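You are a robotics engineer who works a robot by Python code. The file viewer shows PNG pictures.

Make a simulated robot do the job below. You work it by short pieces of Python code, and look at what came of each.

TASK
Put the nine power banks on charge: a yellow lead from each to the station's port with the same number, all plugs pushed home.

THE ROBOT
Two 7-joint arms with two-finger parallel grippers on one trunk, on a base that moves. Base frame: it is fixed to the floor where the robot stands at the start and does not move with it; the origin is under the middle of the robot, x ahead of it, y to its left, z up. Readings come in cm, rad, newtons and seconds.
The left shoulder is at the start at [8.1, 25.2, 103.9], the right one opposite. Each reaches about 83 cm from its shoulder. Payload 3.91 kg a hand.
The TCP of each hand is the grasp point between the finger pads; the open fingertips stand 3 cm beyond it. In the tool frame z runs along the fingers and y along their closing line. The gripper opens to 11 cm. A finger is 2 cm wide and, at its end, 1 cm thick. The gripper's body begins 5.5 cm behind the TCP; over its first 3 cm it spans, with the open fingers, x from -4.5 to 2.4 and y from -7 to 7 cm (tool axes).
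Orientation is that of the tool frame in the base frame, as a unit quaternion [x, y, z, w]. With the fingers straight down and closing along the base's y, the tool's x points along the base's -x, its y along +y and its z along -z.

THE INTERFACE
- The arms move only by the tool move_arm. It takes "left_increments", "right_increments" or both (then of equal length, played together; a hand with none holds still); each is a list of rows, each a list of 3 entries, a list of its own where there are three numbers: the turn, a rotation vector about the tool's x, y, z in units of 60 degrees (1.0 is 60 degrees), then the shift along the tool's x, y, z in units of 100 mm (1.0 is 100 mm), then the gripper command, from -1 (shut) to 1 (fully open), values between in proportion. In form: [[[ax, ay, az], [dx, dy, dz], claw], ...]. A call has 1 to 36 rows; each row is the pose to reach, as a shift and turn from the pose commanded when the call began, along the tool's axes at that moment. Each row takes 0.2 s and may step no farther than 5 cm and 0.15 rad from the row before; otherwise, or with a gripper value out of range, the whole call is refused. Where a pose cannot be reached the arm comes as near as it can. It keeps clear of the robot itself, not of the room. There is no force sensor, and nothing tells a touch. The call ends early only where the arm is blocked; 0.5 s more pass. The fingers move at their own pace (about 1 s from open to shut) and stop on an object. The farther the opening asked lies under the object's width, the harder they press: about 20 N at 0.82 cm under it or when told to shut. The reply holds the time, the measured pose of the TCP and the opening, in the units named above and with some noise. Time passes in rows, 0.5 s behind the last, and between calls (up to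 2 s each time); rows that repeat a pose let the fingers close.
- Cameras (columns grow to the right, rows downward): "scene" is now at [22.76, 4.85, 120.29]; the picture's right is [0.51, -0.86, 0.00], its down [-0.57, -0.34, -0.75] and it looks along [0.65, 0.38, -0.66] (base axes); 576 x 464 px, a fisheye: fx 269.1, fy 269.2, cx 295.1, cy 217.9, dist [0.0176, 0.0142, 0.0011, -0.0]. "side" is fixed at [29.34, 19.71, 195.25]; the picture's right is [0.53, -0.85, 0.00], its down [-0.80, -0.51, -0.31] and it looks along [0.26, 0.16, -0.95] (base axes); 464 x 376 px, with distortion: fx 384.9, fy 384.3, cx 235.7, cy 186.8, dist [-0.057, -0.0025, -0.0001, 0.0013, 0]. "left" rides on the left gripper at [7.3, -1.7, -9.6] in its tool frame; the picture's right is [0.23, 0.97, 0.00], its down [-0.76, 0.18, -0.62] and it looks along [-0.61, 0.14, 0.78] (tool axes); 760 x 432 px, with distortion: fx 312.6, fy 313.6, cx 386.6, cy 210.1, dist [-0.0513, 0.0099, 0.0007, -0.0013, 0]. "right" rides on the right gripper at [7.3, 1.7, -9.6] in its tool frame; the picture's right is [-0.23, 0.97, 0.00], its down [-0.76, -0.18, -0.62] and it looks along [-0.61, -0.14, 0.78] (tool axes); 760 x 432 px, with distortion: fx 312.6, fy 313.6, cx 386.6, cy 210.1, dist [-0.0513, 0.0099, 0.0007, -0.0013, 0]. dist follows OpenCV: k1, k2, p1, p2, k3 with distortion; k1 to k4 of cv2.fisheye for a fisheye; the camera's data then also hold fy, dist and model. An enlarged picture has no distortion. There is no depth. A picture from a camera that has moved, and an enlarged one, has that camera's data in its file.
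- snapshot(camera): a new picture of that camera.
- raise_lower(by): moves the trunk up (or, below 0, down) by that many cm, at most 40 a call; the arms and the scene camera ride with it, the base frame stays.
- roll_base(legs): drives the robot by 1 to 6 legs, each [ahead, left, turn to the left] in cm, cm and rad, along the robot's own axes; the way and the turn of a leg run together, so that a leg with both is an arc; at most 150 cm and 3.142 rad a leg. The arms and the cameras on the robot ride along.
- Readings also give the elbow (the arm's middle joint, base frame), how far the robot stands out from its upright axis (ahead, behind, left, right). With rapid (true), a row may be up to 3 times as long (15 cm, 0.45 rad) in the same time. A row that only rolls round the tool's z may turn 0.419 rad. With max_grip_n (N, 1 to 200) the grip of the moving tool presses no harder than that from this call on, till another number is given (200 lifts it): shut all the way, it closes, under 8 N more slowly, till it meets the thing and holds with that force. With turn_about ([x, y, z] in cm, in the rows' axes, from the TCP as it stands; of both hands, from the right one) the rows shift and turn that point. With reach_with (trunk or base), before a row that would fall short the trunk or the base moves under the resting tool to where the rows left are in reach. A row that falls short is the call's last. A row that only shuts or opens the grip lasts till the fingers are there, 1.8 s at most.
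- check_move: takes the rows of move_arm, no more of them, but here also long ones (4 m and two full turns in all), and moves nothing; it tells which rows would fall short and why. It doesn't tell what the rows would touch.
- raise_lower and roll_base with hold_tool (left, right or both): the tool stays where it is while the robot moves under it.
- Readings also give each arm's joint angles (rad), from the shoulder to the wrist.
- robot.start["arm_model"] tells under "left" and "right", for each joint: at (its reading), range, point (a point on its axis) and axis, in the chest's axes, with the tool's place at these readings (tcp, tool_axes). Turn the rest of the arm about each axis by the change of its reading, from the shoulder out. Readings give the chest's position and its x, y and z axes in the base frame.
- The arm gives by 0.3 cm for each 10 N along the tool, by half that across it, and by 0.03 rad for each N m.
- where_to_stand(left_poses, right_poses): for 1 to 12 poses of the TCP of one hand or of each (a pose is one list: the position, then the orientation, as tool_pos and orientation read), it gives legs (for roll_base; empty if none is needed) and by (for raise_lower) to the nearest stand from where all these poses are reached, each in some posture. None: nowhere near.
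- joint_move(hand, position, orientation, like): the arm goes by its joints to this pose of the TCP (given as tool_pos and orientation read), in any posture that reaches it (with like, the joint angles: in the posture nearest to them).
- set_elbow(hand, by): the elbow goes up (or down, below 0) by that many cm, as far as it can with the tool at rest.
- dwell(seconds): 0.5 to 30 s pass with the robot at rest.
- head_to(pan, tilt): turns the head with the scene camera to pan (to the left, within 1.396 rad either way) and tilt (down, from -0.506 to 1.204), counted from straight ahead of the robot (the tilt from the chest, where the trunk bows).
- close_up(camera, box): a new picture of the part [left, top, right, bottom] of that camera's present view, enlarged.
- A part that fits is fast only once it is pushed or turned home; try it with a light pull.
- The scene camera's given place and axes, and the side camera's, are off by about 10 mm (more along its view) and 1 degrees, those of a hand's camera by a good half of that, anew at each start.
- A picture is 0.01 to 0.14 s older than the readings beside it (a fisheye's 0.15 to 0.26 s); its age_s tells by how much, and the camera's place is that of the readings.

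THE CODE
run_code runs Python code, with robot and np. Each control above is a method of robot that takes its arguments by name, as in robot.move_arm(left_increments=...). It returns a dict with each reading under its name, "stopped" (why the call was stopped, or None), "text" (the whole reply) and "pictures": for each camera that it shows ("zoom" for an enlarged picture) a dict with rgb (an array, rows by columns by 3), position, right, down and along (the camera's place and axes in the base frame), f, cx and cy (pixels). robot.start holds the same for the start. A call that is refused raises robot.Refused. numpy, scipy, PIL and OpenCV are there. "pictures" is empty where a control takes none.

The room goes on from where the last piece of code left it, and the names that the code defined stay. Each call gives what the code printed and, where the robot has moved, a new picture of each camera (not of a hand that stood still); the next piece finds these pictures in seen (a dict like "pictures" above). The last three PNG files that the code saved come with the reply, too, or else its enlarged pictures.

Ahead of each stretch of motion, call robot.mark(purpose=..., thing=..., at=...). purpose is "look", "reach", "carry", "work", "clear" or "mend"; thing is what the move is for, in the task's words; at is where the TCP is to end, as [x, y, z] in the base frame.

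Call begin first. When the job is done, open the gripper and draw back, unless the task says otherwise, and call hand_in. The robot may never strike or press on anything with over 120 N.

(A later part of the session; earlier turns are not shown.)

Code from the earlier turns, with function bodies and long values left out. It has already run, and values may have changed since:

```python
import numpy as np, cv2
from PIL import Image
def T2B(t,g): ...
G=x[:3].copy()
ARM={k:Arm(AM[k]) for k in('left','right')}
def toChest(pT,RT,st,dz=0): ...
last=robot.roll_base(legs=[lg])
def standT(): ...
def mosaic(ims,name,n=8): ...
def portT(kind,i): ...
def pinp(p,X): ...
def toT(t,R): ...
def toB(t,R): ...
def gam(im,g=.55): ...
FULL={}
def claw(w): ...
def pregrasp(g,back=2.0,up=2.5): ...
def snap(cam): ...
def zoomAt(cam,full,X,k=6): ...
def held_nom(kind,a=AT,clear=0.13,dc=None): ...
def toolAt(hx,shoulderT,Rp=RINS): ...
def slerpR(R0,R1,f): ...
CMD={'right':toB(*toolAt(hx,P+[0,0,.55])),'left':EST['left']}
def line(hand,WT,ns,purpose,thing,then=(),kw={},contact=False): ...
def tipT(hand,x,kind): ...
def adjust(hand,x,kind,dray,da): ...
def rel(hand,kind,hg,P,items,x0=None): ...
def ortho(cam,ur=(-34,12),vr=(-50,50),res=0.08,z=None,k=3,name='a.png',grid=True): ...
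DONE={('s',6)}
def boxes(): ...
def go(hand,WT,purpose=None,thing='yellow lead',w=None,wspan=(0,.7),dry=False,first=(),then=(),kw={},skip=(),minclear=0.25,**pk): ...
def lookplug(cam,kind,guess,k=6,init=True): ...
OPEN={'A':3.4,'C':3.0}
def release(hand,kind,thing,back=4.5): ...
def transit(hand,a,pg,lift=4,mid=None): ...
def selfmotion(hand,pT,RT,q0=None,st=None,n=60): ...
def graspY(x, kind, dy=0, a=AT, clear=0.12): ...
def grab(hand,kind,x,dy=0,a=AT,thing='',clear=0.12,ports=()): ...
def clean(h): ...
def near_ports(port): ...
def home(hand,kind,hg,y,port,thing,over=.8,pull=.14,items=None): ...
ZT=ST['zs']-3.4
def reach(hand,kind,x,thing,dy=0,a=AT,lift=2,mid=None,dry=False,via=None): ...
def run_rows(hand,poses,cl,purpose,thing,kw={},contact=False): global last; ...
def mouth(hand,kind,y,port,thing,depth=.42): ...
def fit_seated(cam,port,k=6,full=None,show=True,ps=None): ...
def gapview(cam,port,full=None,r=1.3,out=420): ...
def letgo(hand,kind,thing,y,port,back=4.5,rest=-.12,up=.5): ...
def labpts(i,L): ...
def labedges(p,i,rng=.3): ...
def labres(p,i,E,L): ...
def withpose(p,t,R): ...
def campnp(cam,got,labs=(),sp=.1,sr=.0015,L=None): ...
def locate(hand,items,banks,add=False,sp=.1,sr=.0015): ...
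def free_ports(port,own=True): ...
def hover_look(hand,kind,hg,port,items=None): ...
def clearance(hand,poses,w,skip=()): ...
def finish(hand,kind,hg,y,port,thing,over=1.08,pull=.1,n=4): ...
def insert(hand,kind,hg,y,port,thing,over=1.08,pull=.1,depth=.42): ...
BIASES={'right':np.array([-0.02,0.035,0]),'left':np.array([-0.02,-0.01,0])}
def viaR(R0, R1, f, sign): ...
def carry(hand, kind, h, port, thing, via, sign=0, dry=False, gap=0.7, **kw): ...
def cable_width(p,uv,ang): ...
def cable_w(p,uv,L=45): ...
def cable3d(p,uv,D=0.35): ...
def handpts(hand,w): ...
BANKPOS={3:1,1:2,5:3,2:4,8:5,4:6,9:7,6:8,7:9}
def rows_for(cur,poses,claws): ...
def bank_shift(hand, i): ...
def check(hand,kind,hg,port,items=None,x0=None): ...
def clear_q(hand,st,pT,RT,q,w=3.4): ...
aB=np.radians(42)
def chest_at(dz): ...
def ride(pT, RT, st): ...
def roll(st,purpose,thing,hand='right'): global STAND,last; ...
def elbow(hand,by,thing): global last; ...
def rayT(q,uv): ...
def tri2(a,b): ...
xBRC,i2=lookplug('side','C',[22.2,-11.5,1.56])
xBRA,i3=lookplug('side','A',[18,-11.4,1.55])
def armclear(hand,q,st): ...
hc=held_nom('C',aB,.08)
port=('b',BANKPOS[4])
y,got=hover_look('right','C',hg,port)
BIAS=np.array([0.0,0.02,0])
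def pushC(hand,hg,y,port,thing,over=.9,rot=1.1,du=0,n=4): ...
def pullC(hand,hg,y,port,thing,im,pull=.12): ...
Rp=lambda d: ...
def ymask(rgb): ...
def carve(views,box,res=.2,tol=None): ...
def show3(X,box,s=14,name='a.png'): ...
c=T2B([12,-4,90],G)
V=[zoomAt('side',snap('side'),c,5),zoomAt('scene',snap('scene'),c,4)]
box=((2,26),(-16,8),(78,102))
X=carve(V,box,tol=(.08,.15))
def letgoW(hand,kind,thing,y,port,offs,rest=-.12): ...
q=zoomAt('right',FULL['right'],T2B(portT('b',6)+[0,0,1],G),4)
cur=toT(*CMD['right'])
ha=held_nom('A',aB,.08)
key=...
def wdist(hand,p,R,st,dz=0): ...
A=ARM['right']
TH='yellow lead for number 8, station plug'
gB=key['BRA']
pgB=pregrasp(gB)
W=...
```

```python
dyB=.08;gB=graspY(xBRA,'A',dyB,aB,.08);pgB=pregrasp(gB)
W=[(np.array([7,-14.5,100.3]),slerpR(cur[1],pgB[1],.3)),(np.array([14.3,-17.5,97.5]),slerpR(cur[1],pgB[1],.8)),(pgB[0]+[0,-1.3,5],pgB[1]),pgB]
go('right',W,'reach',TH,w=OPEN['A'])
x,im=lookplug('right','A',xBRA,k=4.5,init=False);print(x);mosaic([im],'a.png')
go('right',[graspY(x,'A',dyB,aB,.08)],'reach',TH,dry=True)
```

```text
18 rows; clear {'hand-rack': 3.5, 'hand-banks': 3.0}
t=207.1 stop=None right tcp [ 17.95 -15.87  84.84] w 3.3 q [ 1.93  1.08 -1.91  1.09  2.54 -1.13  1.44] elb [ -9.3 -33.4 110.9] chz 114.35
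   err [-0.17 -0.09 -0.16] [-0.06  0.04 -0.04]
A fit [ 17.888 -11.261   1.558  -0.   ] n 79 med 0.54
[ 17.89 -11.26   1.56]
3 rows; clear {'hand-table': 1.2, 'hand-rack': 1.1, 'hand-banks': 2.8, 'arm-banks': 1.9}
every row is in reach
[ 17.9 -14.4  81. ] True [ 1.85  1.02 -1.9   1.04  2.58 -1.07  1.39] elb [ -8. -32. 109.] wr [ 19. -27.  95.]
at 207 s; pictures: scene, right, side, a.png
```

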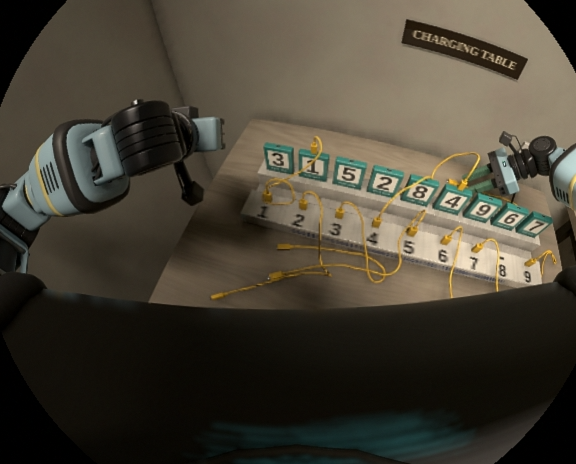

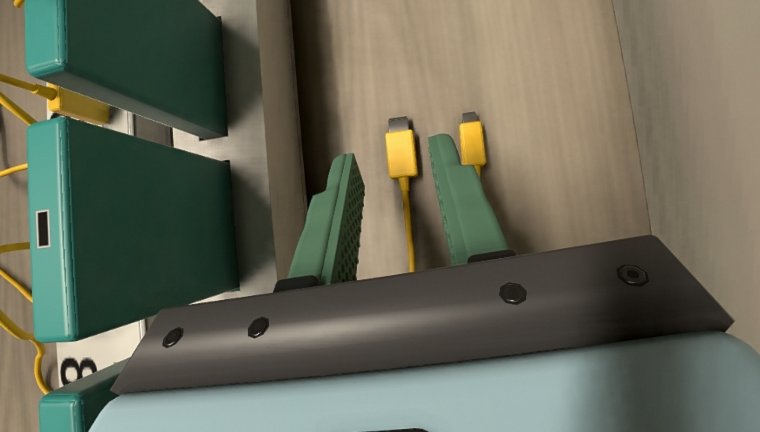

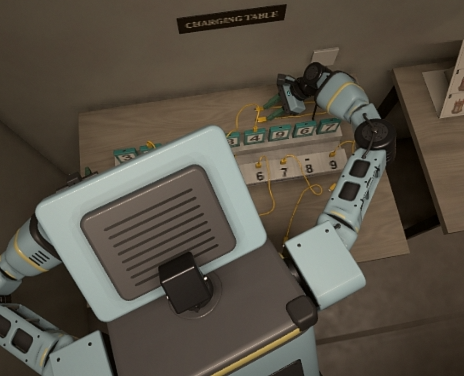

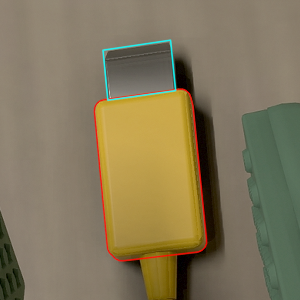

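```python
hg,HP=grab('right','A',x,dyB,aB,thing=TH,clear=.08)
port=('s',8)
for st in [(-48.9,12.5,.304),(-49.2,13.5,.304),(-49.5,12,.304)]:
    k2={'BRC':key['BRC'],'h':toolAt(clean(hg),portT(*port)+[0,0,1.6]),'h+1.2':toolAt(clean(hg),portT(*port)+[0,0,2.8]),'b5h':key['b5h']}
    print(st,{k:round(wdist('right',p,R,st),1) for k,(p,R) in k2.items()})
```

```text
6 rows; clear {'hand-rack': 1.1, 'hand-banks': 2.8, 'arm-banks': 1.9}
t=208.9 stop=None right tcp [ 17.87 -14.52  80.84] w 1.61 q [ 1.76  1.03 -1.75  1.03  2.5  -1.1   1.42] elb [ -9.  -32.4 107.7] chz 114.37
   err [-0.06 -0.09 -0.08] [ 0.51  0.03 -0.37]
A held [ 0.68  0.01  3.96 42.05 -0.33  0.04] sd [0.01 0.   0.02 0.23] slip [0.01 0.   0.06] n 43 med 0.4
height over table 0.02 tilt 0.4
(-48.9, 12.5, 0.304) {'BRC': np.float64(62.3), 'h': np.float64(27.5), 'h+1.2': np.float64(26.9), 'b5h': np.float64(28.5)}
(-49.2, 13.5, 0.304) {'BRC': np.float64(62.9), 'h': np.float64(28.3), 'h+1.2': np.float64(27.7), 'b5h': np.float64(28.5)}
(-49.5, 12, 0.304) {'BRC': np.float64(62.7), 'h': np.float64(27.7), 'h+1.2': np.float64(27.1), 'b5h': np.float64(29.3)}
at 209 s; pictures: scene, right, side, a.png
```

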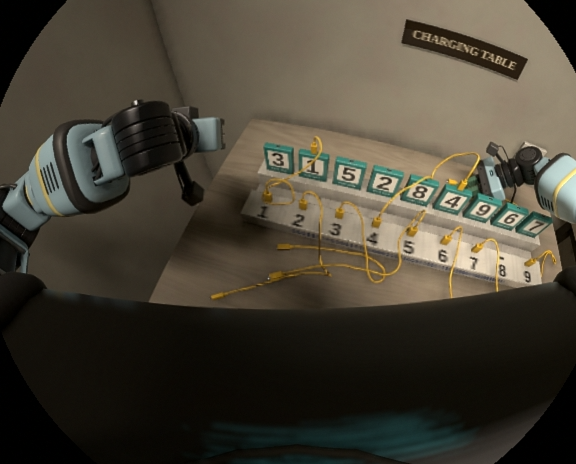

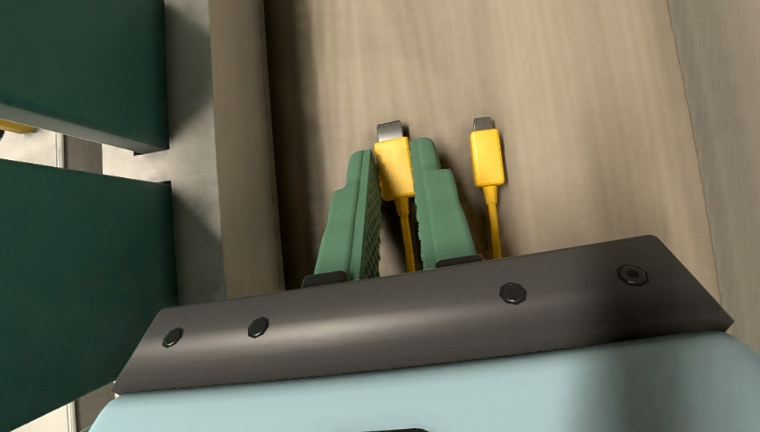

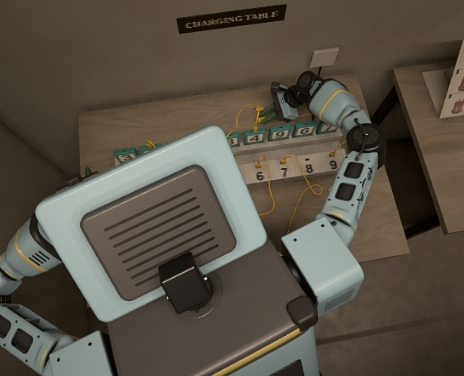

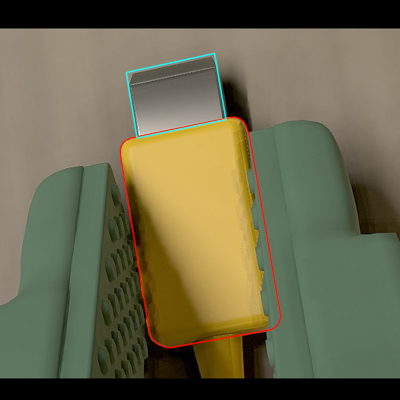

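```python
cur=toT(*CMD['right']);hov=toolAt(clean(hg),portT(*port)+[0,0,1.6]);Rf=lambda f:slerpR(cur[1],hov[1],f)
W=[(cur[0]+[.2,-1.5,5],Rf(0.0)),(np.array([17.5,-21,92.5]),Rf(.1)),(np.array([14,-27,96.5]),Rf(.3))]
go('right',W,'carry',TH,skip=('table',))
STM2=(-48.9,12.7,.304);roll(STM2,'carry',TH)
W=[(np.array([8,-25,97]),Rf(.55)),(np.array([1.5,-25,94.5]),Rf(.78)),(hov[0]+[0,-.3,3.6],Rf(.94)),(hov[0]+[0,0,1.2],Rf(.995)),hov]
go('right',W,'carry',TH,dry=True,ease=(1.5,3.5))
im=ortho('side',(-6,32),(-45,5),0.07,k=4,name='a.png')
```

```text
9 rows; clear {'hand-rack': 2.0, 'hand-banks': 2.8, 'arm-banks': 2.7}
t=211.1 stop=None right tcp [ 14.02 -27.04  96.28] w 1.6 q [ 2.12  1.42 -1.66  1.44  1.93 -1.36  1.33] elb [-17.7 -40.9 114. ] chz 114.37
   err [ 0.04 -0.11 -0.21] [ 0.18  0.17 -0.25]
roll [0.65 2.99 0.  ] -> [-48.35  12.59   0.31] None t 212.4
t=212.4 stop=None right tcp [ 13.97 -23.83  96.29] w 1.6 q [ 2.12  1.42 -1.66  1.44  1.93 -1.36  1.33] elb [-17.7 -37.8 114. ] chz 114.51
14 rows; clear {'hand-station': 3.1}
every row is in reach
[ 12.3 -24.2  96.5] True [ 2.14  1.5  -1.66  1.59  1.82 -1.33  1.31] elb [-20. -39. 114.] wr [ 10. -30. 114.]
[  6.1 -25.   96.2] True [ 2.14  1.76 -1.66  2.05  1.44 -1.22  1.21] elb [-28. -42. 113.] wr [ -1. -27. 114.]
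[ -0.6 -24.7  91.9] True [ 2.05  2.02 -1.84  2.42  0.83 -0.93  1.16] elb [-37. -43. 113.] wr [-12. -25. 107.]
[ -2.5 -24.1  86.1] True [ 2.1   2.05 -2.23  2.44  0.19 -0.76  1.31] elb [-38. -42. 111.] wr [-17. -24.  99.]
at 212 s; pictures: scene, right, left, side, a.png
```

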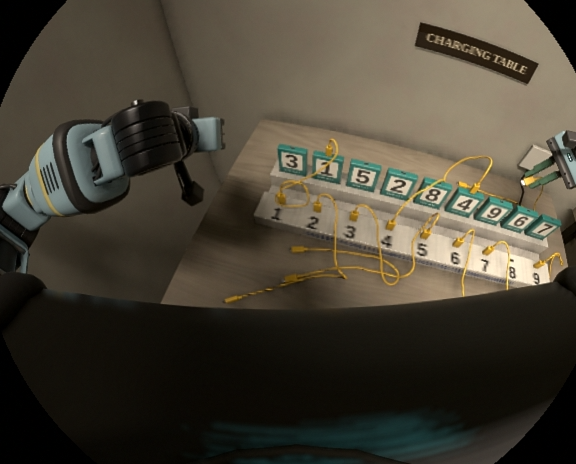

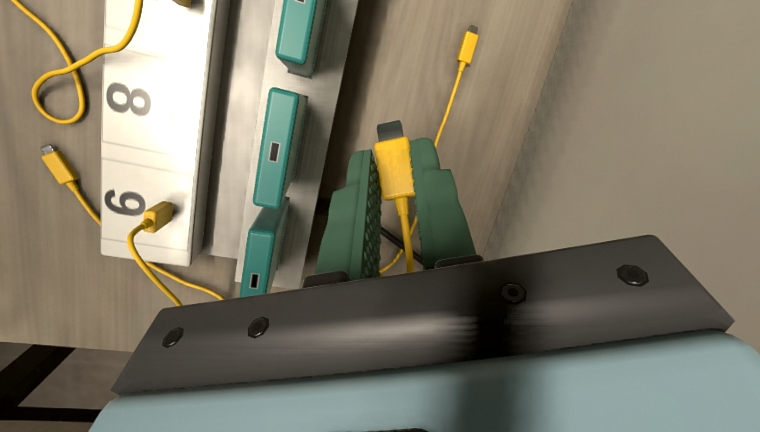

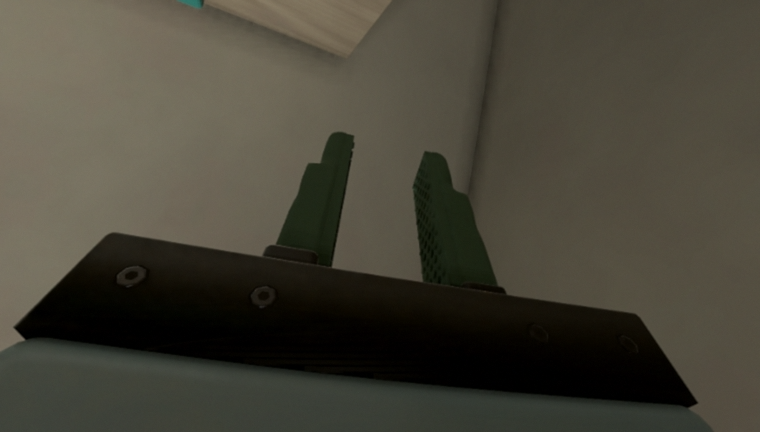

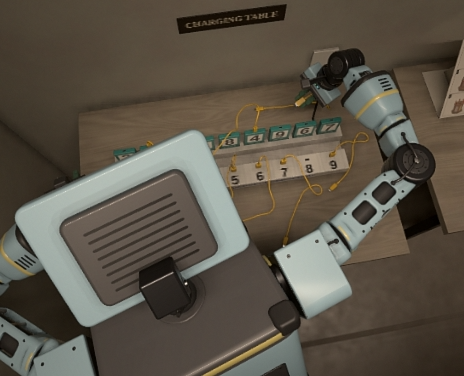

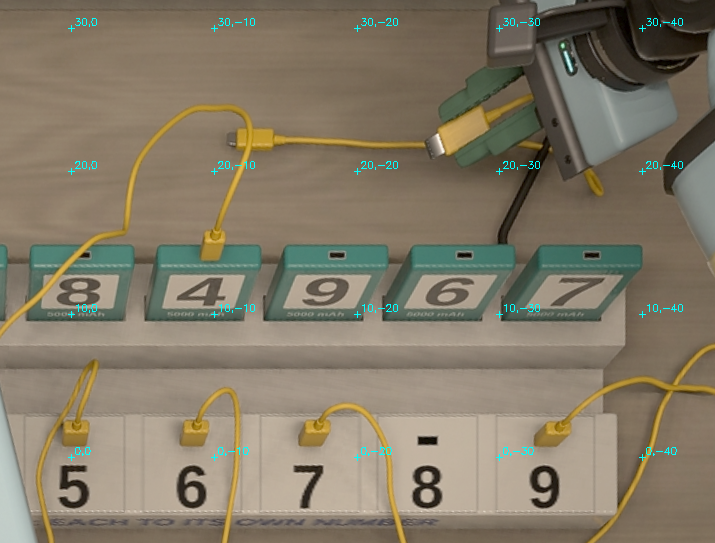

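```python
q=zoomAt('right',snap('right'),T2B([19,-32,ZT],G),4);q2=zoomAt('side',snap('side'),T2B([19,-33,ZT],G),6);q3=zoomAt('scene',snap('scene'),T2B([17,-32,ZT+6],G),5)
Image.fromarray(gam(q['rgb'],.6)).save('a.png');Image.fromarray(gam(q2['rgb'],.6)).save('b.png');Image.fromarray(gam(q3['rgb'],.6)).save('c.png')
```

```text
at 212 s; pictures: a.png, b.png, c.png
```

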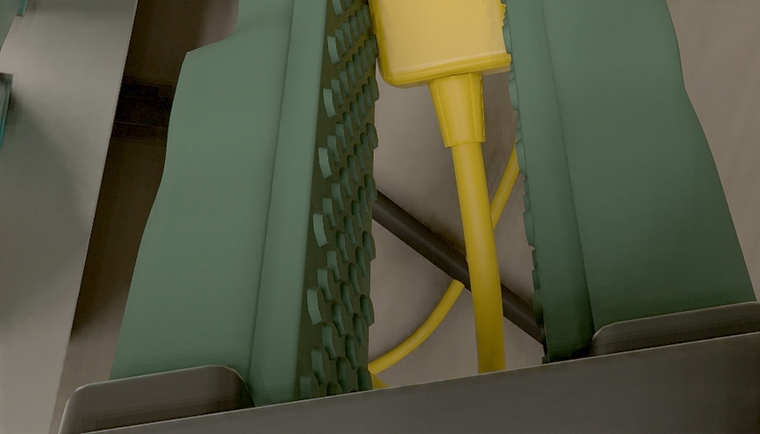

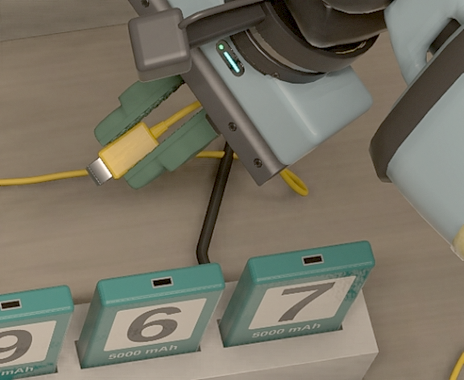

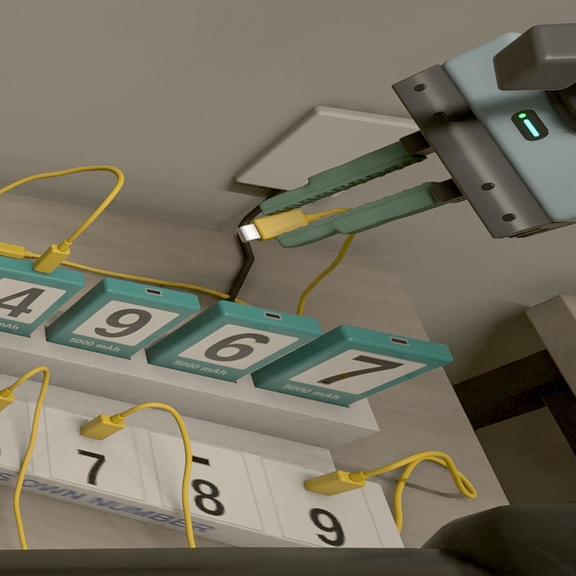

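```python
go('right',W,'carry',TH,ease=(1.5,3.5))
y,got=hover_look('right','A',hg,port)
```

```text
14 rows; clear {'hand-station': 3.1}
t=215.7 stop=None right tcp [ -2.64 -24.07  86.06] w 1.6 q [ 2.1   2.05 -2.25  2.44  0.17 -0.76  1.32] elb [-38.4 -42.7 111.2] chz 114.72
   err [-0.13 -0.06 -0.08] [ 0.13 -0.13 -0.18]
loc ['s8'] [(6, 36), (7, 33), (8, 9), (9, 22)] d [ 0.02 -0.02 -0.02] [ 0.05 -0.04 -0.01] med 0.11 p90 0.21
A held [ 0.67  0.02  3.96 42.39 -0.53  0.2 ] sd [0.02 0.01 0.02 0.85] slip [-0. -0.  0.] n 43 med 0.31
shoulder-port [-0.07 -0.06  1.53] tip [-0.06 -0.05  0.63] dir [0.51 0.65] twist -0.4
at 216 s; pictures: scene, right, side, a.png
```

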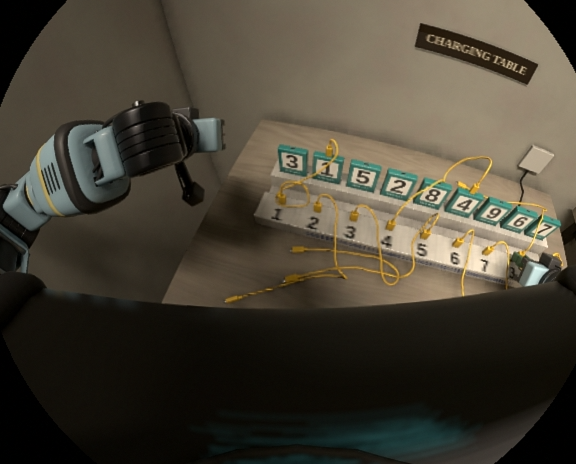

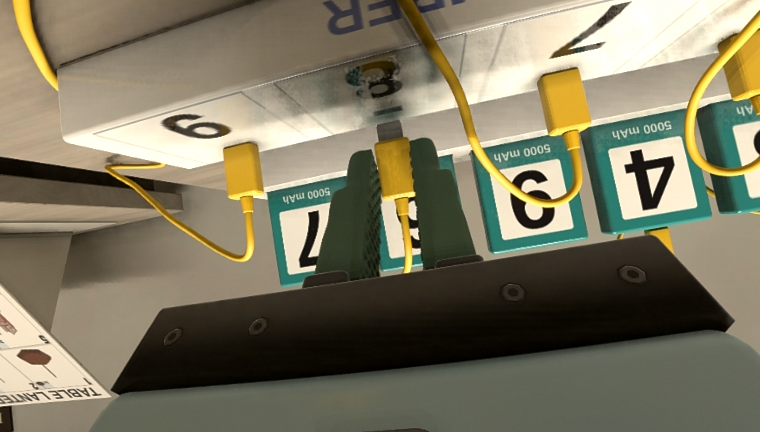

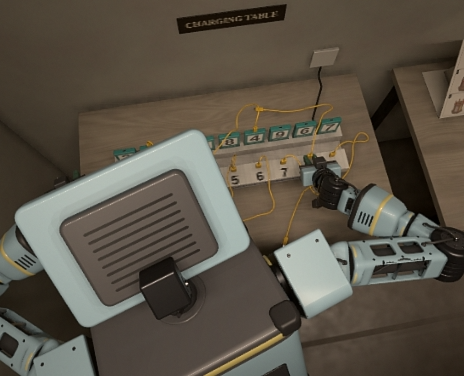

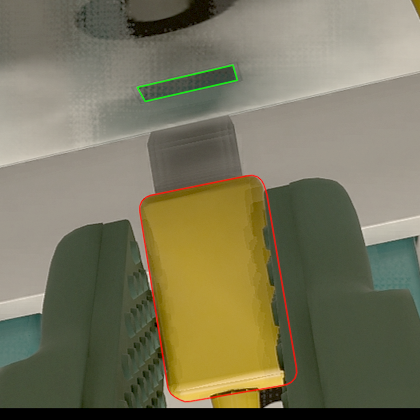

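```python
BIAS=BIASES['right'].copy()
y3=insert('right','A',hg,y,port,TH);print(y3)
```

```text
t=216.7 stop=None right tcp [ -2.38 -23.88  85.27] w 1.6 q [ 2.11  2.03 -2.29  2.41  0.14 -0.76  1.35] elb [-37.5 -42.4 110.9] chz 114.73
   err [0.09 0.04 0.29] [-0.1  -0.44  0.28]
loc [] [(7, 33), (8, 11), (9, 20)] d [ 0.03 -0.01 -0.11] [-0.04  0.02  0.03] med 0.04 p90 0.13
A held [ 0.68  0.01  3.97 42.46 -0.31  0.23] sd [0.02 0.01 0.03 1.27] slip [ 0.01 -0.    0.01] n 43 med 0.54
shoulder-port [0.11 0.06 0.65] tip [ 0.12  0.06 -0.25] dir [0.44 0.2 ]
STOP at mouth
None
at 217 s; pictures: scene, right, side, a.png
```

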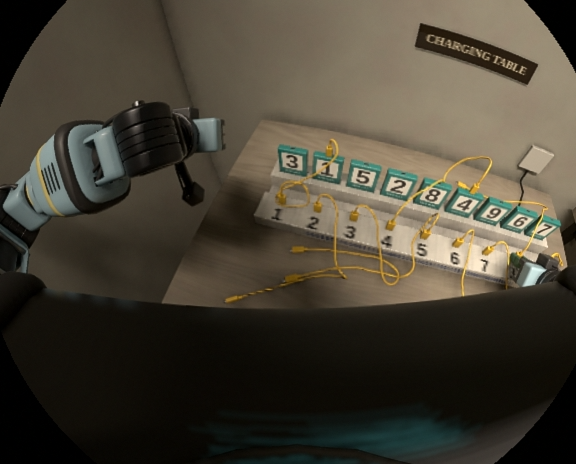

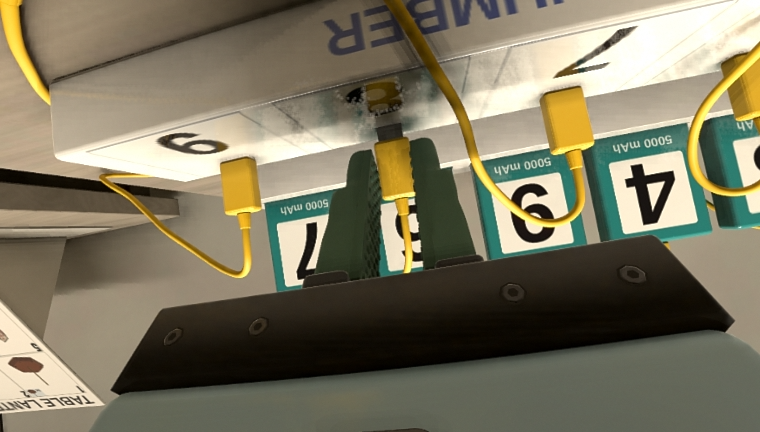

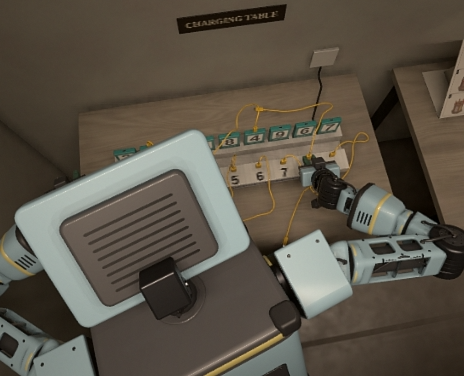

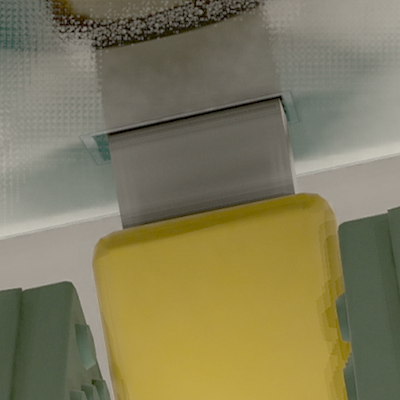

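```python
y3=finish('right','A',hg,y,port,TH);print(y3)
```

```text
t=217.8 stop=None right tcp [ -2.53 -23.89  84.44] w 1.6 q [ 2.05  1.99 -2.29  2.4   0.   -0.75  1.49] elb [-36.5 -42.9 111.8] chz 114.61
   err [0.02 0.07 1.04] [-0.37 -1.91  0.14]
loc [] [(7, 22), (8, 10), (9, 17)] d [-0.02 -0.04 -0.08] [-0.02  0.02  0.  ] med 0.03 p90 0.08
A held [ 0.69 -0.    3.96 41.97  0.01  0.21] sd [0.02 0.01 0.03 1.24] slip [ 0. -0.  0.] n 43 med 0.43
shoulder-port [ 0.07  0.04 -0.04] tip [ 0.09  0.03 -0.94] dir [ 1.47 -0.38]
t=218.4 stop=None right tcp [ -2.26 -23.96  84.6 ] w 1.59 q [ 2.01  1.98 -2.23  2.41  0.08 -0.75  1.45] elb [-35.9 -42.8 112. ] chz 114.57
   err [ 0.15  0.04 -0.06] [-0.02  0.12  0.16]
loc [] [(7, 23), (8, 10), (9, 17)] d [-0.03 -0.03 -0.03] [-0.03 -0.02 -0.  ] med 0.04 p90 0.1
A held [ 0.7   0.    3.94 41.59 -0.02  0.25] sd [0.02 0.01 0.03 1.2 ] slip [ 0.   -0.    0.01] n 43 med 0.5
shoulder-port [0.04 0.04 0.01] tip [ 0.03  0.04 -0.89] dir [-0.93 -0.04]
CAME OUT
None
at 218 s; pictures: scene, right, side, a.png
```

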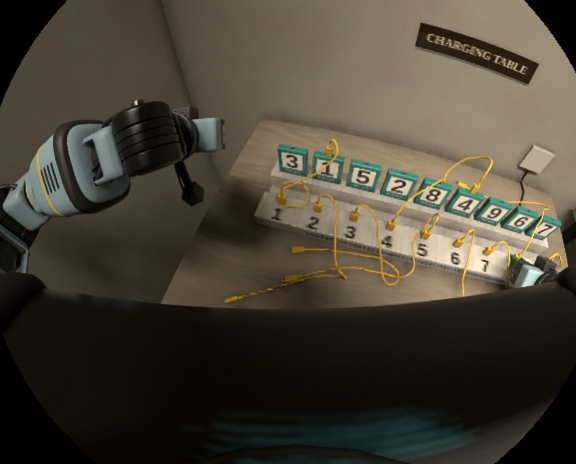

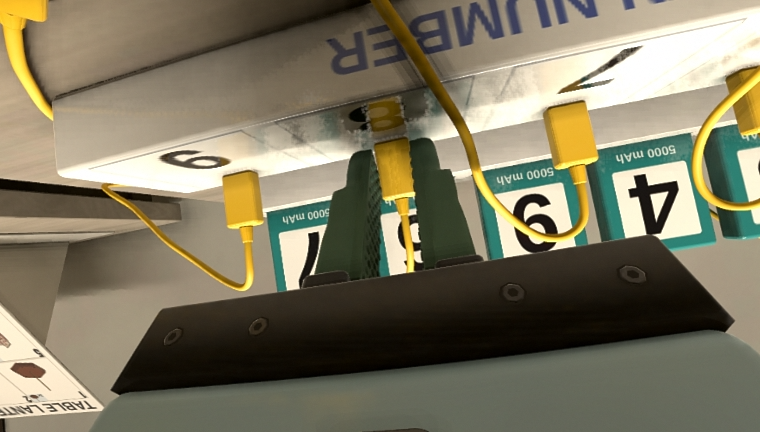

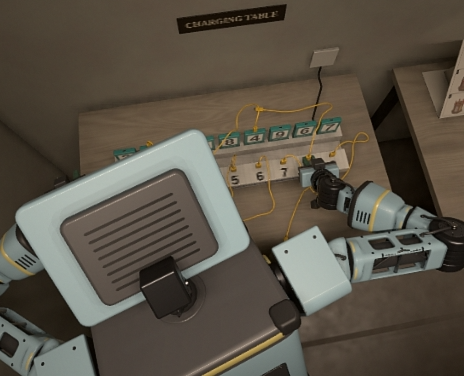

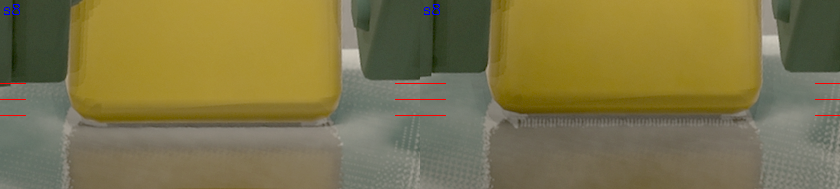

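```python
P=portT(*port)+BIAS;p,R=toolAt(clean(y),P+[0,0,-1.3]);R=Rp(1.5)@R
line('right',[(p,R)],[3],'work',TH,contact=True)
y2,d=check('right','A',hg,port,None,y);im=gapview('right',port);mosaic([im],'a.png')
```

```text
t=219.5 stop=None right tcp [ -2.47 -23.95  84.25] w 1.63 q [ 1.97  1.97 -2.21  2.4   0.05 -0.75  1.5 ] elb [-35.6 -42.8 112.4] chz 114.35
   err [0.08 0.07 1.04] [-0.27 -1.73  0.11]
loc [] [(7, 20), (8, 10), (9, 16)] d [-0.02 -0.03 -0.04] [-0.01  0.01 -0.01] med 0.03 p90 0.08
A held [ 0.46 -0.    3.82 43.76  0.06  0.4 ] sd [0.02 0.01 0.03 1.3 ] slip [-0.26  0.    0.01] n 43 med 0.47
shoulder-port [ 0.09  0.03 -0.03] tip [ 0.11  0.03 -0.93] dir [ 1.59 -0.33]
at 219 s; pictures: scene, right, side, a.png
```

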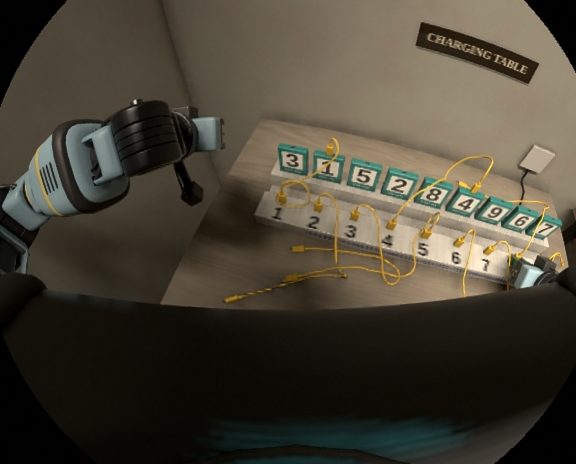

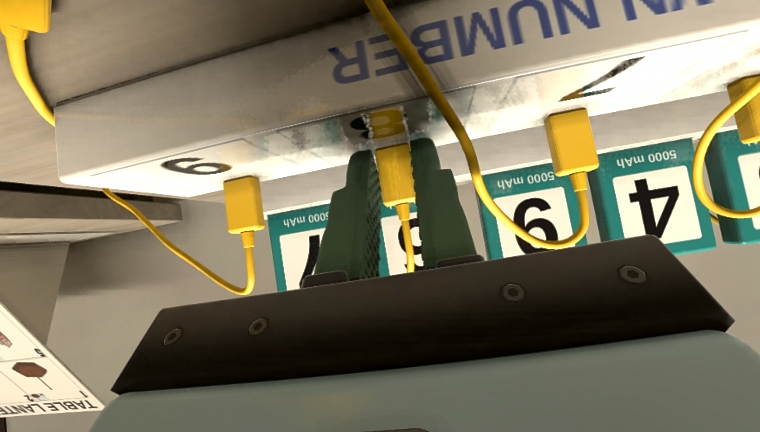

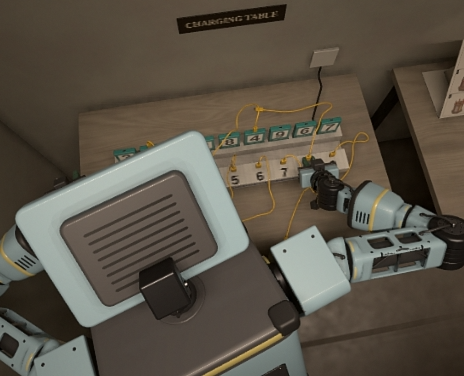

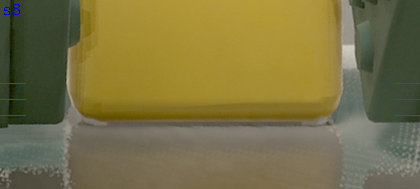

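```python
yy=y2.copy();yy[3]=y[3]
letgoW('right','A',TH,yy,port,[(-.5,0,.6,0.5),(-1.0,0,1.7,2),(-1.4,0,3.2,5.5),(-1.6,0,4.8,10)],rest=-.15)
locate('right',[],[6,7,8,9]);print([bank_shift('right',i) for i in(7,8,9)])
mosaic([gapview('right',('s',i)) for i in(7,8,9)],'b.png')
im=ortho('side',(-6,32),(-45,5),0.07,k=4,name='a.png')
```

```text
t=221.3 stop=None right tcp [ -4.03 -23.92  89.01] w 3.42 q [ 1.76  2.04 -1.78  2.5   0.62 -0.82  1.17] elb [-37.  -42.3 116.1] chz 114.31
   err [0.08 0.08 0.12] [0.07 0.28 0.05]
loc [] [(6, 36), (7, 23), (8, 25), (9, 13)] d [ 0.05 -0.02  0.03] [0.02 0.   0.  ] med 0.04 p90 0.14
[array([ 0.05,  0.02, -0.  ]), array([ 0.04, -0.01, -0.  ]), array([-0., -0., -0.])]
at 221 s; pictures: scene, right, side, b.png, a.png
```

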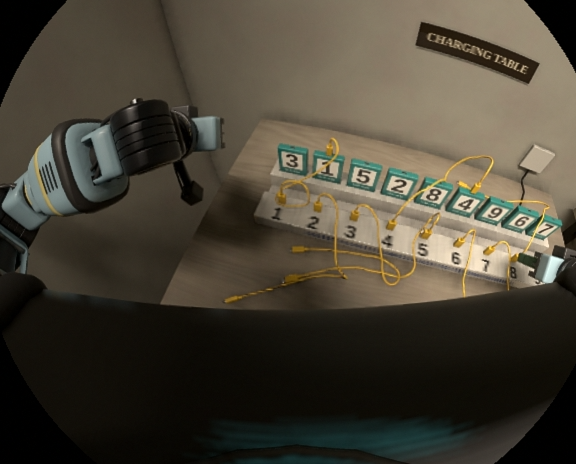

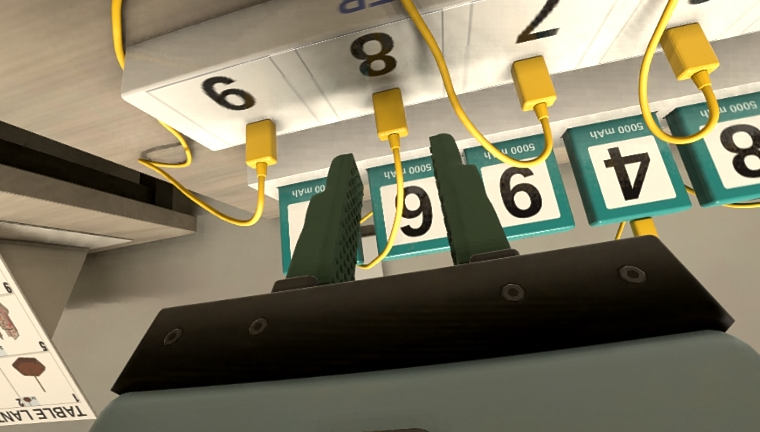

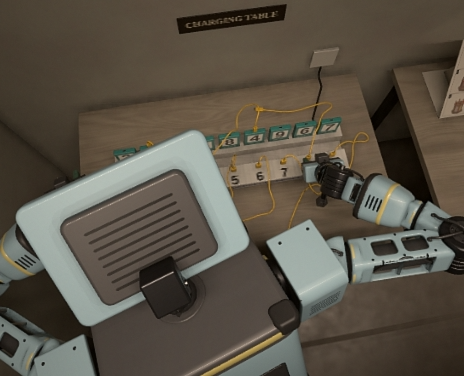

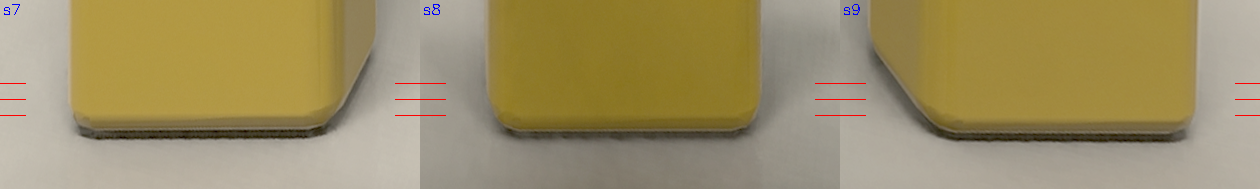

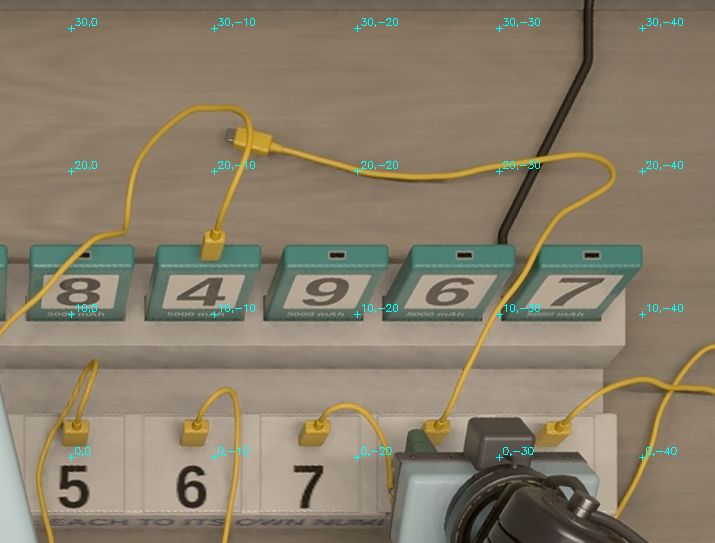

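```python
DONE.add(port);TH='yellow lead for number 8, bank plug'
xBRC,i2=lookplug('side','C',[22.4,-11.5,1.3],init=False);mosaic([i2],'a.png')
dyB=.1;gB=graspY(xBRC,'C',dyB,aB,.08);pgB=pregrasp(gB);cur=toT(*CMD['right']);print(pgB[0],wdist('right',*gB,standT()))
Rf=lambda f:slerpR(cur[1],pgB[1],f)
W=[(cur[0]+[1,.3,4.5],Rf(.1)),(np.array([4,-21.5,98]),Rf(.35)),(np.array([14.5,-19,97]),Rf(.8)),(pgB[0]+[-.7,-1.3,4.5],pgB[1]),pgB]
go('right',W+[gB],'reach',TH,dry=True,w=OPEN['C'])
```

```text
C fit [ 22.375 -11.371   1.301  -0.   ] n 69 med 0.24
[ 21.48 -15.57  84.94] 60.23303130820708
20 rows; clear {'hand-table': 1.2, 'hand-rack': 3.6, 'arm-banks': 0.8}
every row is in reach
[ -0.1 -22.8  95.3] True [ 1.81  1.91 -1.43  2.36  1.27 -1.1   1.21] elb [-33. -43. 116.] wr [ -9. -24. 112.]
[  6.6 -20.9  97.7] True [ 1.86  1.65 -1.33  1.99  1.62 -1.29  1.44] elb [-24. -41. 114.] wr [  2. -25. 116.]
[ 12.6 -19.5  97.1] True [ 1.85  1.46 -1.34  1.61  1.89 -1.31  1.65] elb [-19. -38. 113.] wr [ 10. -28. 114.]
[ 19.9 -17.   90. ] True [ 1.72  1.2  -1.38  1.15  2.2  -1.19  1.74] elb [-12. -34. 109.] wr [ 18. -29. 105.]
[ 21.7 -14.3  81. ] True [ 1.57  1.02 -1.38  0.92  2.29 -1.1   1.62] elb [-10. -29. 105.] wr [ 20. -27.  95.]
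at 221 s; pictures: scene, side, a.png
```

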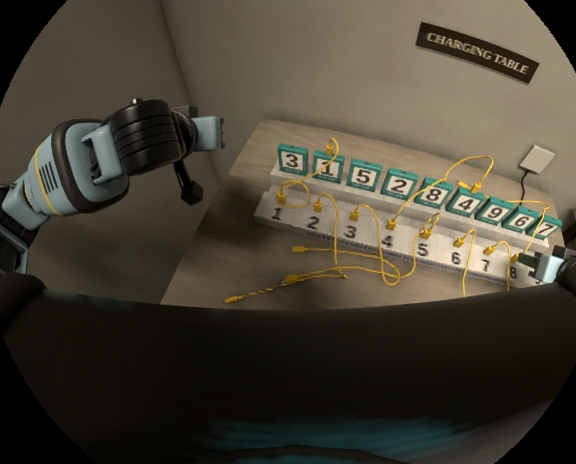

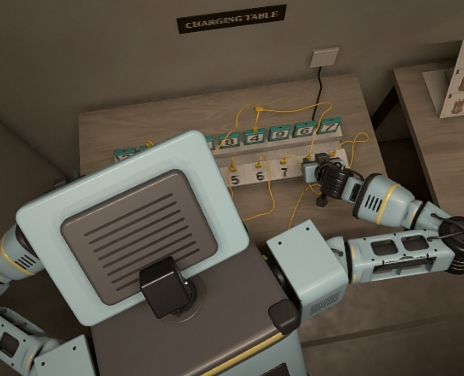

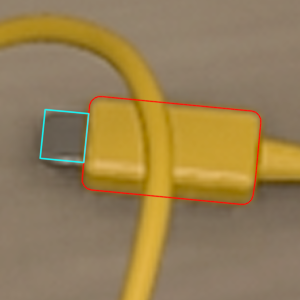

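```python
aC=np.radians(45);gB=graspY(xBRC,'C',dyB,aC,.08);pgB=pregrasp(gB)
Rf=lambda f:slerpR(cur[1],pgB[1],f)
W=[(cur[0]+[1,.3,4.5],Rf(.1)),(np.array([4,-21.5,98]),Rf(.35)),(np.array([14.5,-19,97]),Rf(.8)),(pgB[0]+[-.7,-1.3,4.5],pgB[1]),pgB]
print(wdist('right',*toolAt(held_nom('C',aC,.08),portT('b',5)+[0,0,4]),standT()))
go('right',W,'reach',TH,w=OPEN['C'])
x,im=lookplug('right','C',xBRC,k=4.5,init=False);print(x);mosaic([im],'a.png')
go('right',[graspY(x,'C',dyB,aC,.08)],'reach',TH,dry=True)
```

```text
29.21285258221787
19 rows; clear {'arm-banks': 3.4}
t=225.5 stop=None right tcp [ 21.54 -15.74  84.71] w 3.13 q [ 1.62  1.07 -1.4   0.94  2.35 -1.15  1.61] elb [-10.1 -30.7 106.5] chz 114.54
   err [ 0.08  0.02 -0.04] [-0.17  0.24  0.14]
C fit [ 22.237 -11.314   1.302  -0.   ] n 70 med 0.13
[ 22.24 -11.31   1.3 ]
3 rows; clear {'hand-table': 1.2, 'hand-rack': 3.4, 'arm-banks': 0.2}
every row is in reach
[ 21.5 -14.3  80.9] True [ 1.56  1.01 -1.39  0.88  2.37 -1.1   1.55] elb [-10. -29. 105.] wr [ 19. -28.  94.]
at 226 s; pictures: scene, right, side, a.png
```

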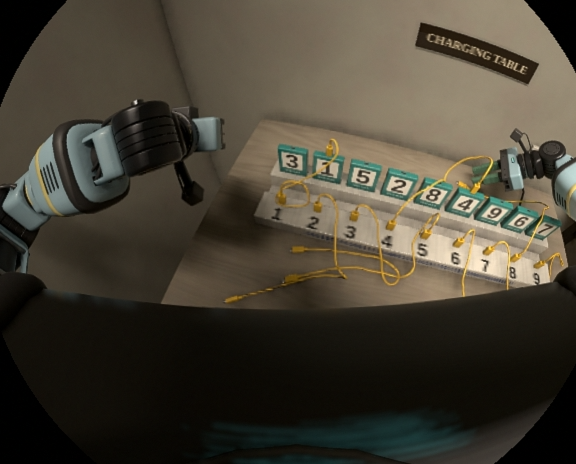

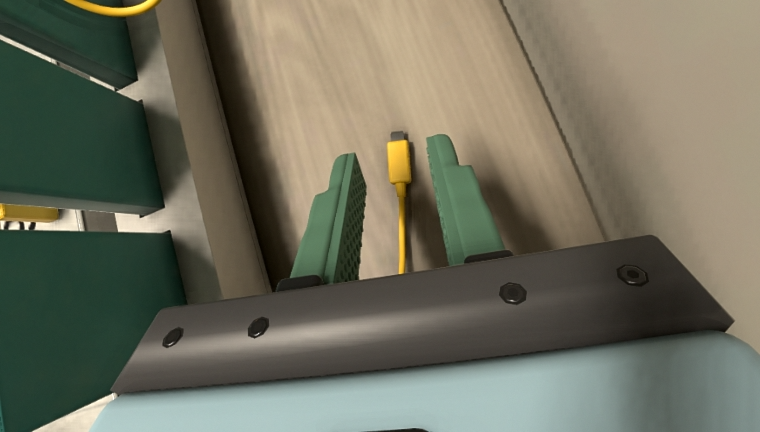

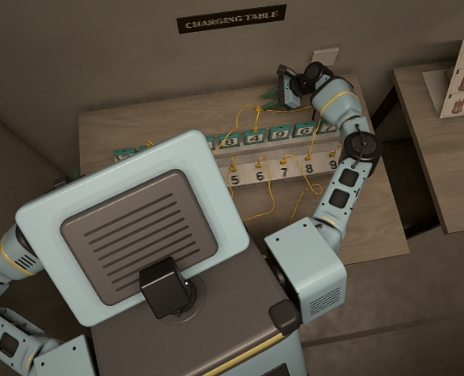

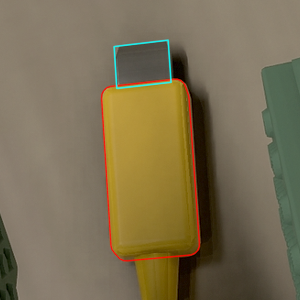

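```python
elbow('right',5,TH)
go('right',[graspY(x,'C',dyB,aB,.08)],'reach',TH,dry=True)
```

```text
t=227.0 stop=None right tcp [ 21.53 -15.76  84.74] w 3.13 q [ 2.01  1.04 -2.13  0.94  2.83 -1.04  1.41] elb [ -8.3 -29.8 111.3] chz 114.51
3 rows; clear {'hand-table': 1.2, 'hand-rack': 3.5, 'arm-banks': 2.4}
every row is in reach
[ 21.6 -14.2  81. ] True [ 1.94  0.98 -2.14  0.92  2.84 -0.97  1.4 ] elb [ -8. -28. 110.] wr [ 19. -27.  95.]
at 227 s; pictures: scene, side
```

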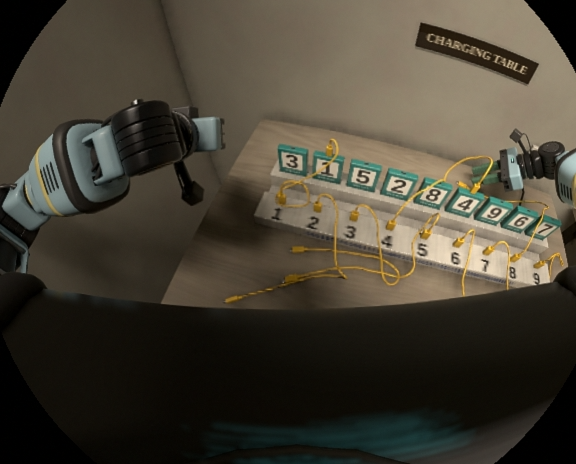

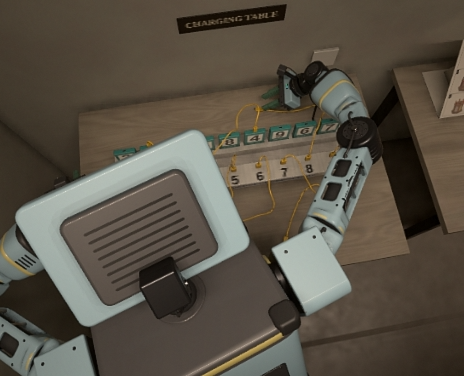

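```python
hg,HP=grab('right','C',x,dyB,aB,thing=TH,clear=.08)
q3=zoomAt('scene',snap('scene'),T2B([8.5,-27,89],G),6);Image.fromarray(gam(q3['rgb'],.6)).save('c.png')
q2=zoomAt('side',snap('side'),T2B([8.5,-27,89],G),6);Image.fromarray(gam(q2['rgb'],.6)).save('b.png')
```

```text
6 rows; clear {'hand-rack': 3.5, 'arm-banks': 2.4}
t=228.9 stop=None right tcp [ 21.54 -14.09  80.98] w 1.18 q [ 1.86  1.   -1.98  0.92  2.72 -0.99  1.45] elb [ -8.1 -28.6 109.1] chz 114.61
   err [-0.03  0.09  0.11] [0.16 0.02 0.11]
C held [ 0.38 -0.04  3.98 42.04  0.66  0.04] sd [0.02 0.01 0.03 0.23] slip [-0.02  0.02 -0.11] n 39 med 0.37
height over table -0.02 tilt 0.1
at 229 s; pictures: scene, right, side, a.png, c.png, b.png
```

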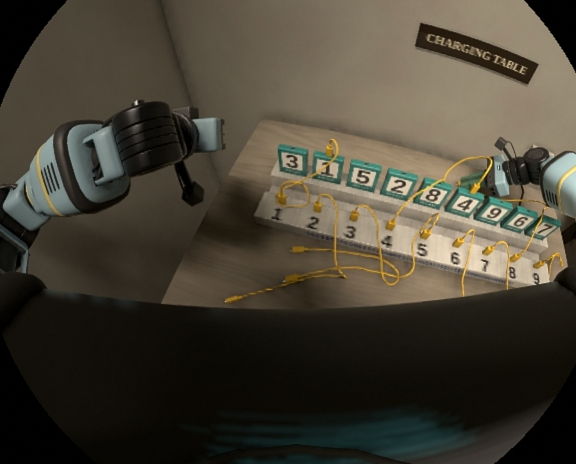

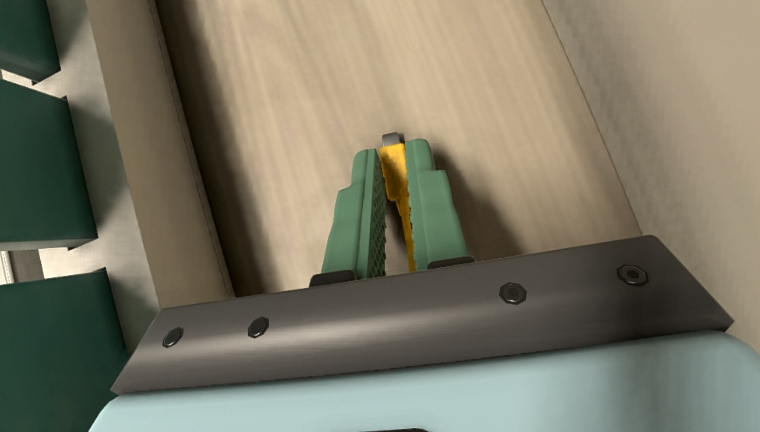

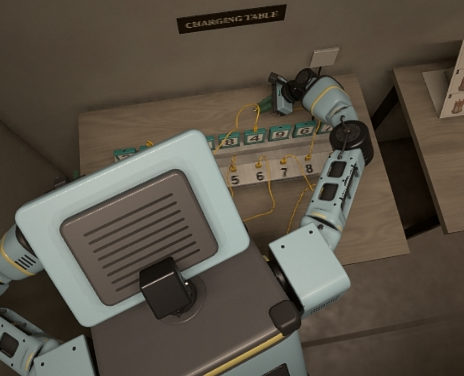

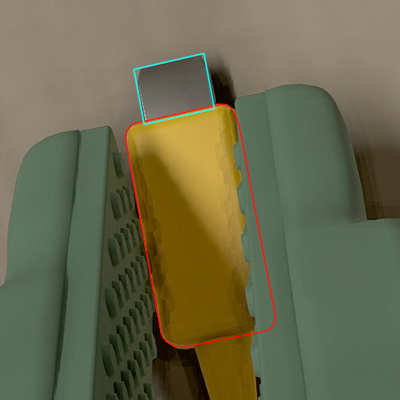

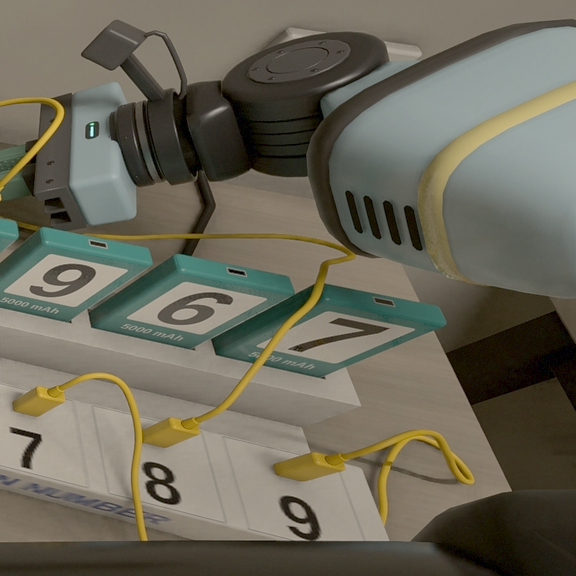

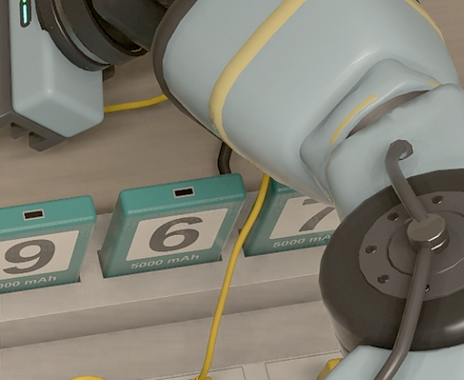

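```python
port=('b',BANKPOS[8]);cur=toT(*CMD['right']);hov=toolAt(clean(hg),portT(*port)+[0,0,1.35]);Rf=lambda f:slerpR(cur[1],hov[1],f)
W=[(cur[0]+[-.3,-1.2,5],Rf(0)),(np.array([19,-19,96]),Rf(.08)),(np.array([12,-20,110]),Rf(.3)),(np.array([2,-16,117]),Rf(.55))]
W2=[(np.array([0,-7,113]),Rf(.68)),(np.array([3.5,-1,104]),Rf(.88)),(hov[0]+[0,0,3],Rf(.995)),hov]
go('right',W+W2,'carry',TH,dry=True)
```

```text
24 rows; clear {'hand-table': 2.6, 'hand-rack': 3.8, 'hand-banks': 2.8, 'arm-banks': 3.2}
every row is in reach
[ 20.  -17.4  91.4] True [ 2.18  1.18 -2.06  1.15  2.49 -1.09  1.61] elb [-12. -33. 115.] wr [ 18. -29. 106.]
[ 15.  -19.6 104. ] True [ 2.6   1.37 -2.04  1.48  2.07 -1.34  1.73] elb [-17. -37. 117.] wr [ 12. -28. 121.]
[  6.8 -17.9 113.7] True [ 2.87  1.47 -1.91  1.87  1.81 -1.64  1.74] elb [-21. -39. 117.] wr [  2. -23. 131.]
[  0.6  -9.1 113.7] True [ 2.9   1.37 -1.87  2.29  1.66 -1.62  1.82] elb [-19. -38. 120.] wr [ -8. -11. 131.]
[  3.7  -1.3 103.4] True [ 2.64  1.09 -2.08  2.44  1.06 -1.43  1.89] elb [-12. -32. 123.] wr [ -9.  -1. 118.]
[ 5.8  0.  94.4] True [ 2.41  0.97 -2.25  2.4   0.59 -1.39  1.94] elb [ -8. -28. 119.] wr [ -8.   0. 107.]
at 229 s; pictures: scene, side
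```

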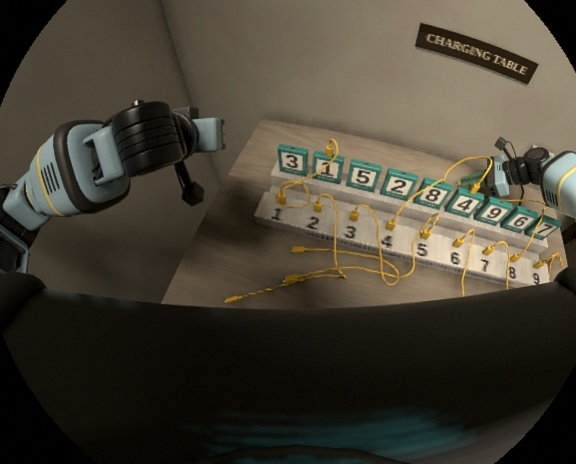

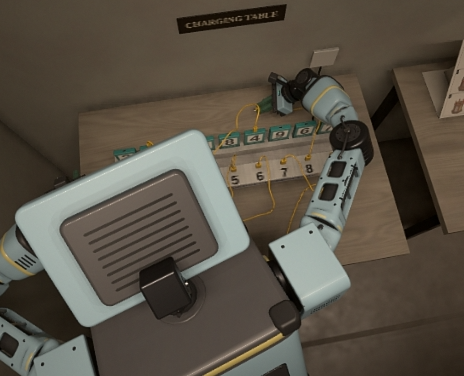

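```python
go('right',W,'carry',TH)
q3=zoomAt('scene',snap('scene'),T2B([5,-24,98],G),2.5);Image.fromarray(gam(q3['rgb'],.6)).save('a.png')
q2=zoomAt('left',snap('left'),T2B([5,-24,98],G),2.5) if False else None
```

```text
15 rows; clear {'hand-table': 2.6, 'hand-rack': 3.8, 'arm-banks': 3.2}
t=232.4 stop=None right tcp [  2.13 -16.02 116.93] w 1.17 q [ 2.59  1.48 -1.43  2.06  1.76 -1.79  1.72] elb [-20.3 -39.  117. ] chz 114.3
   err [ 0.17 -0.01 -0.04] [-0.16  0.17  0.21]
at 232 s; pictures: scene, right, side, a.png
```

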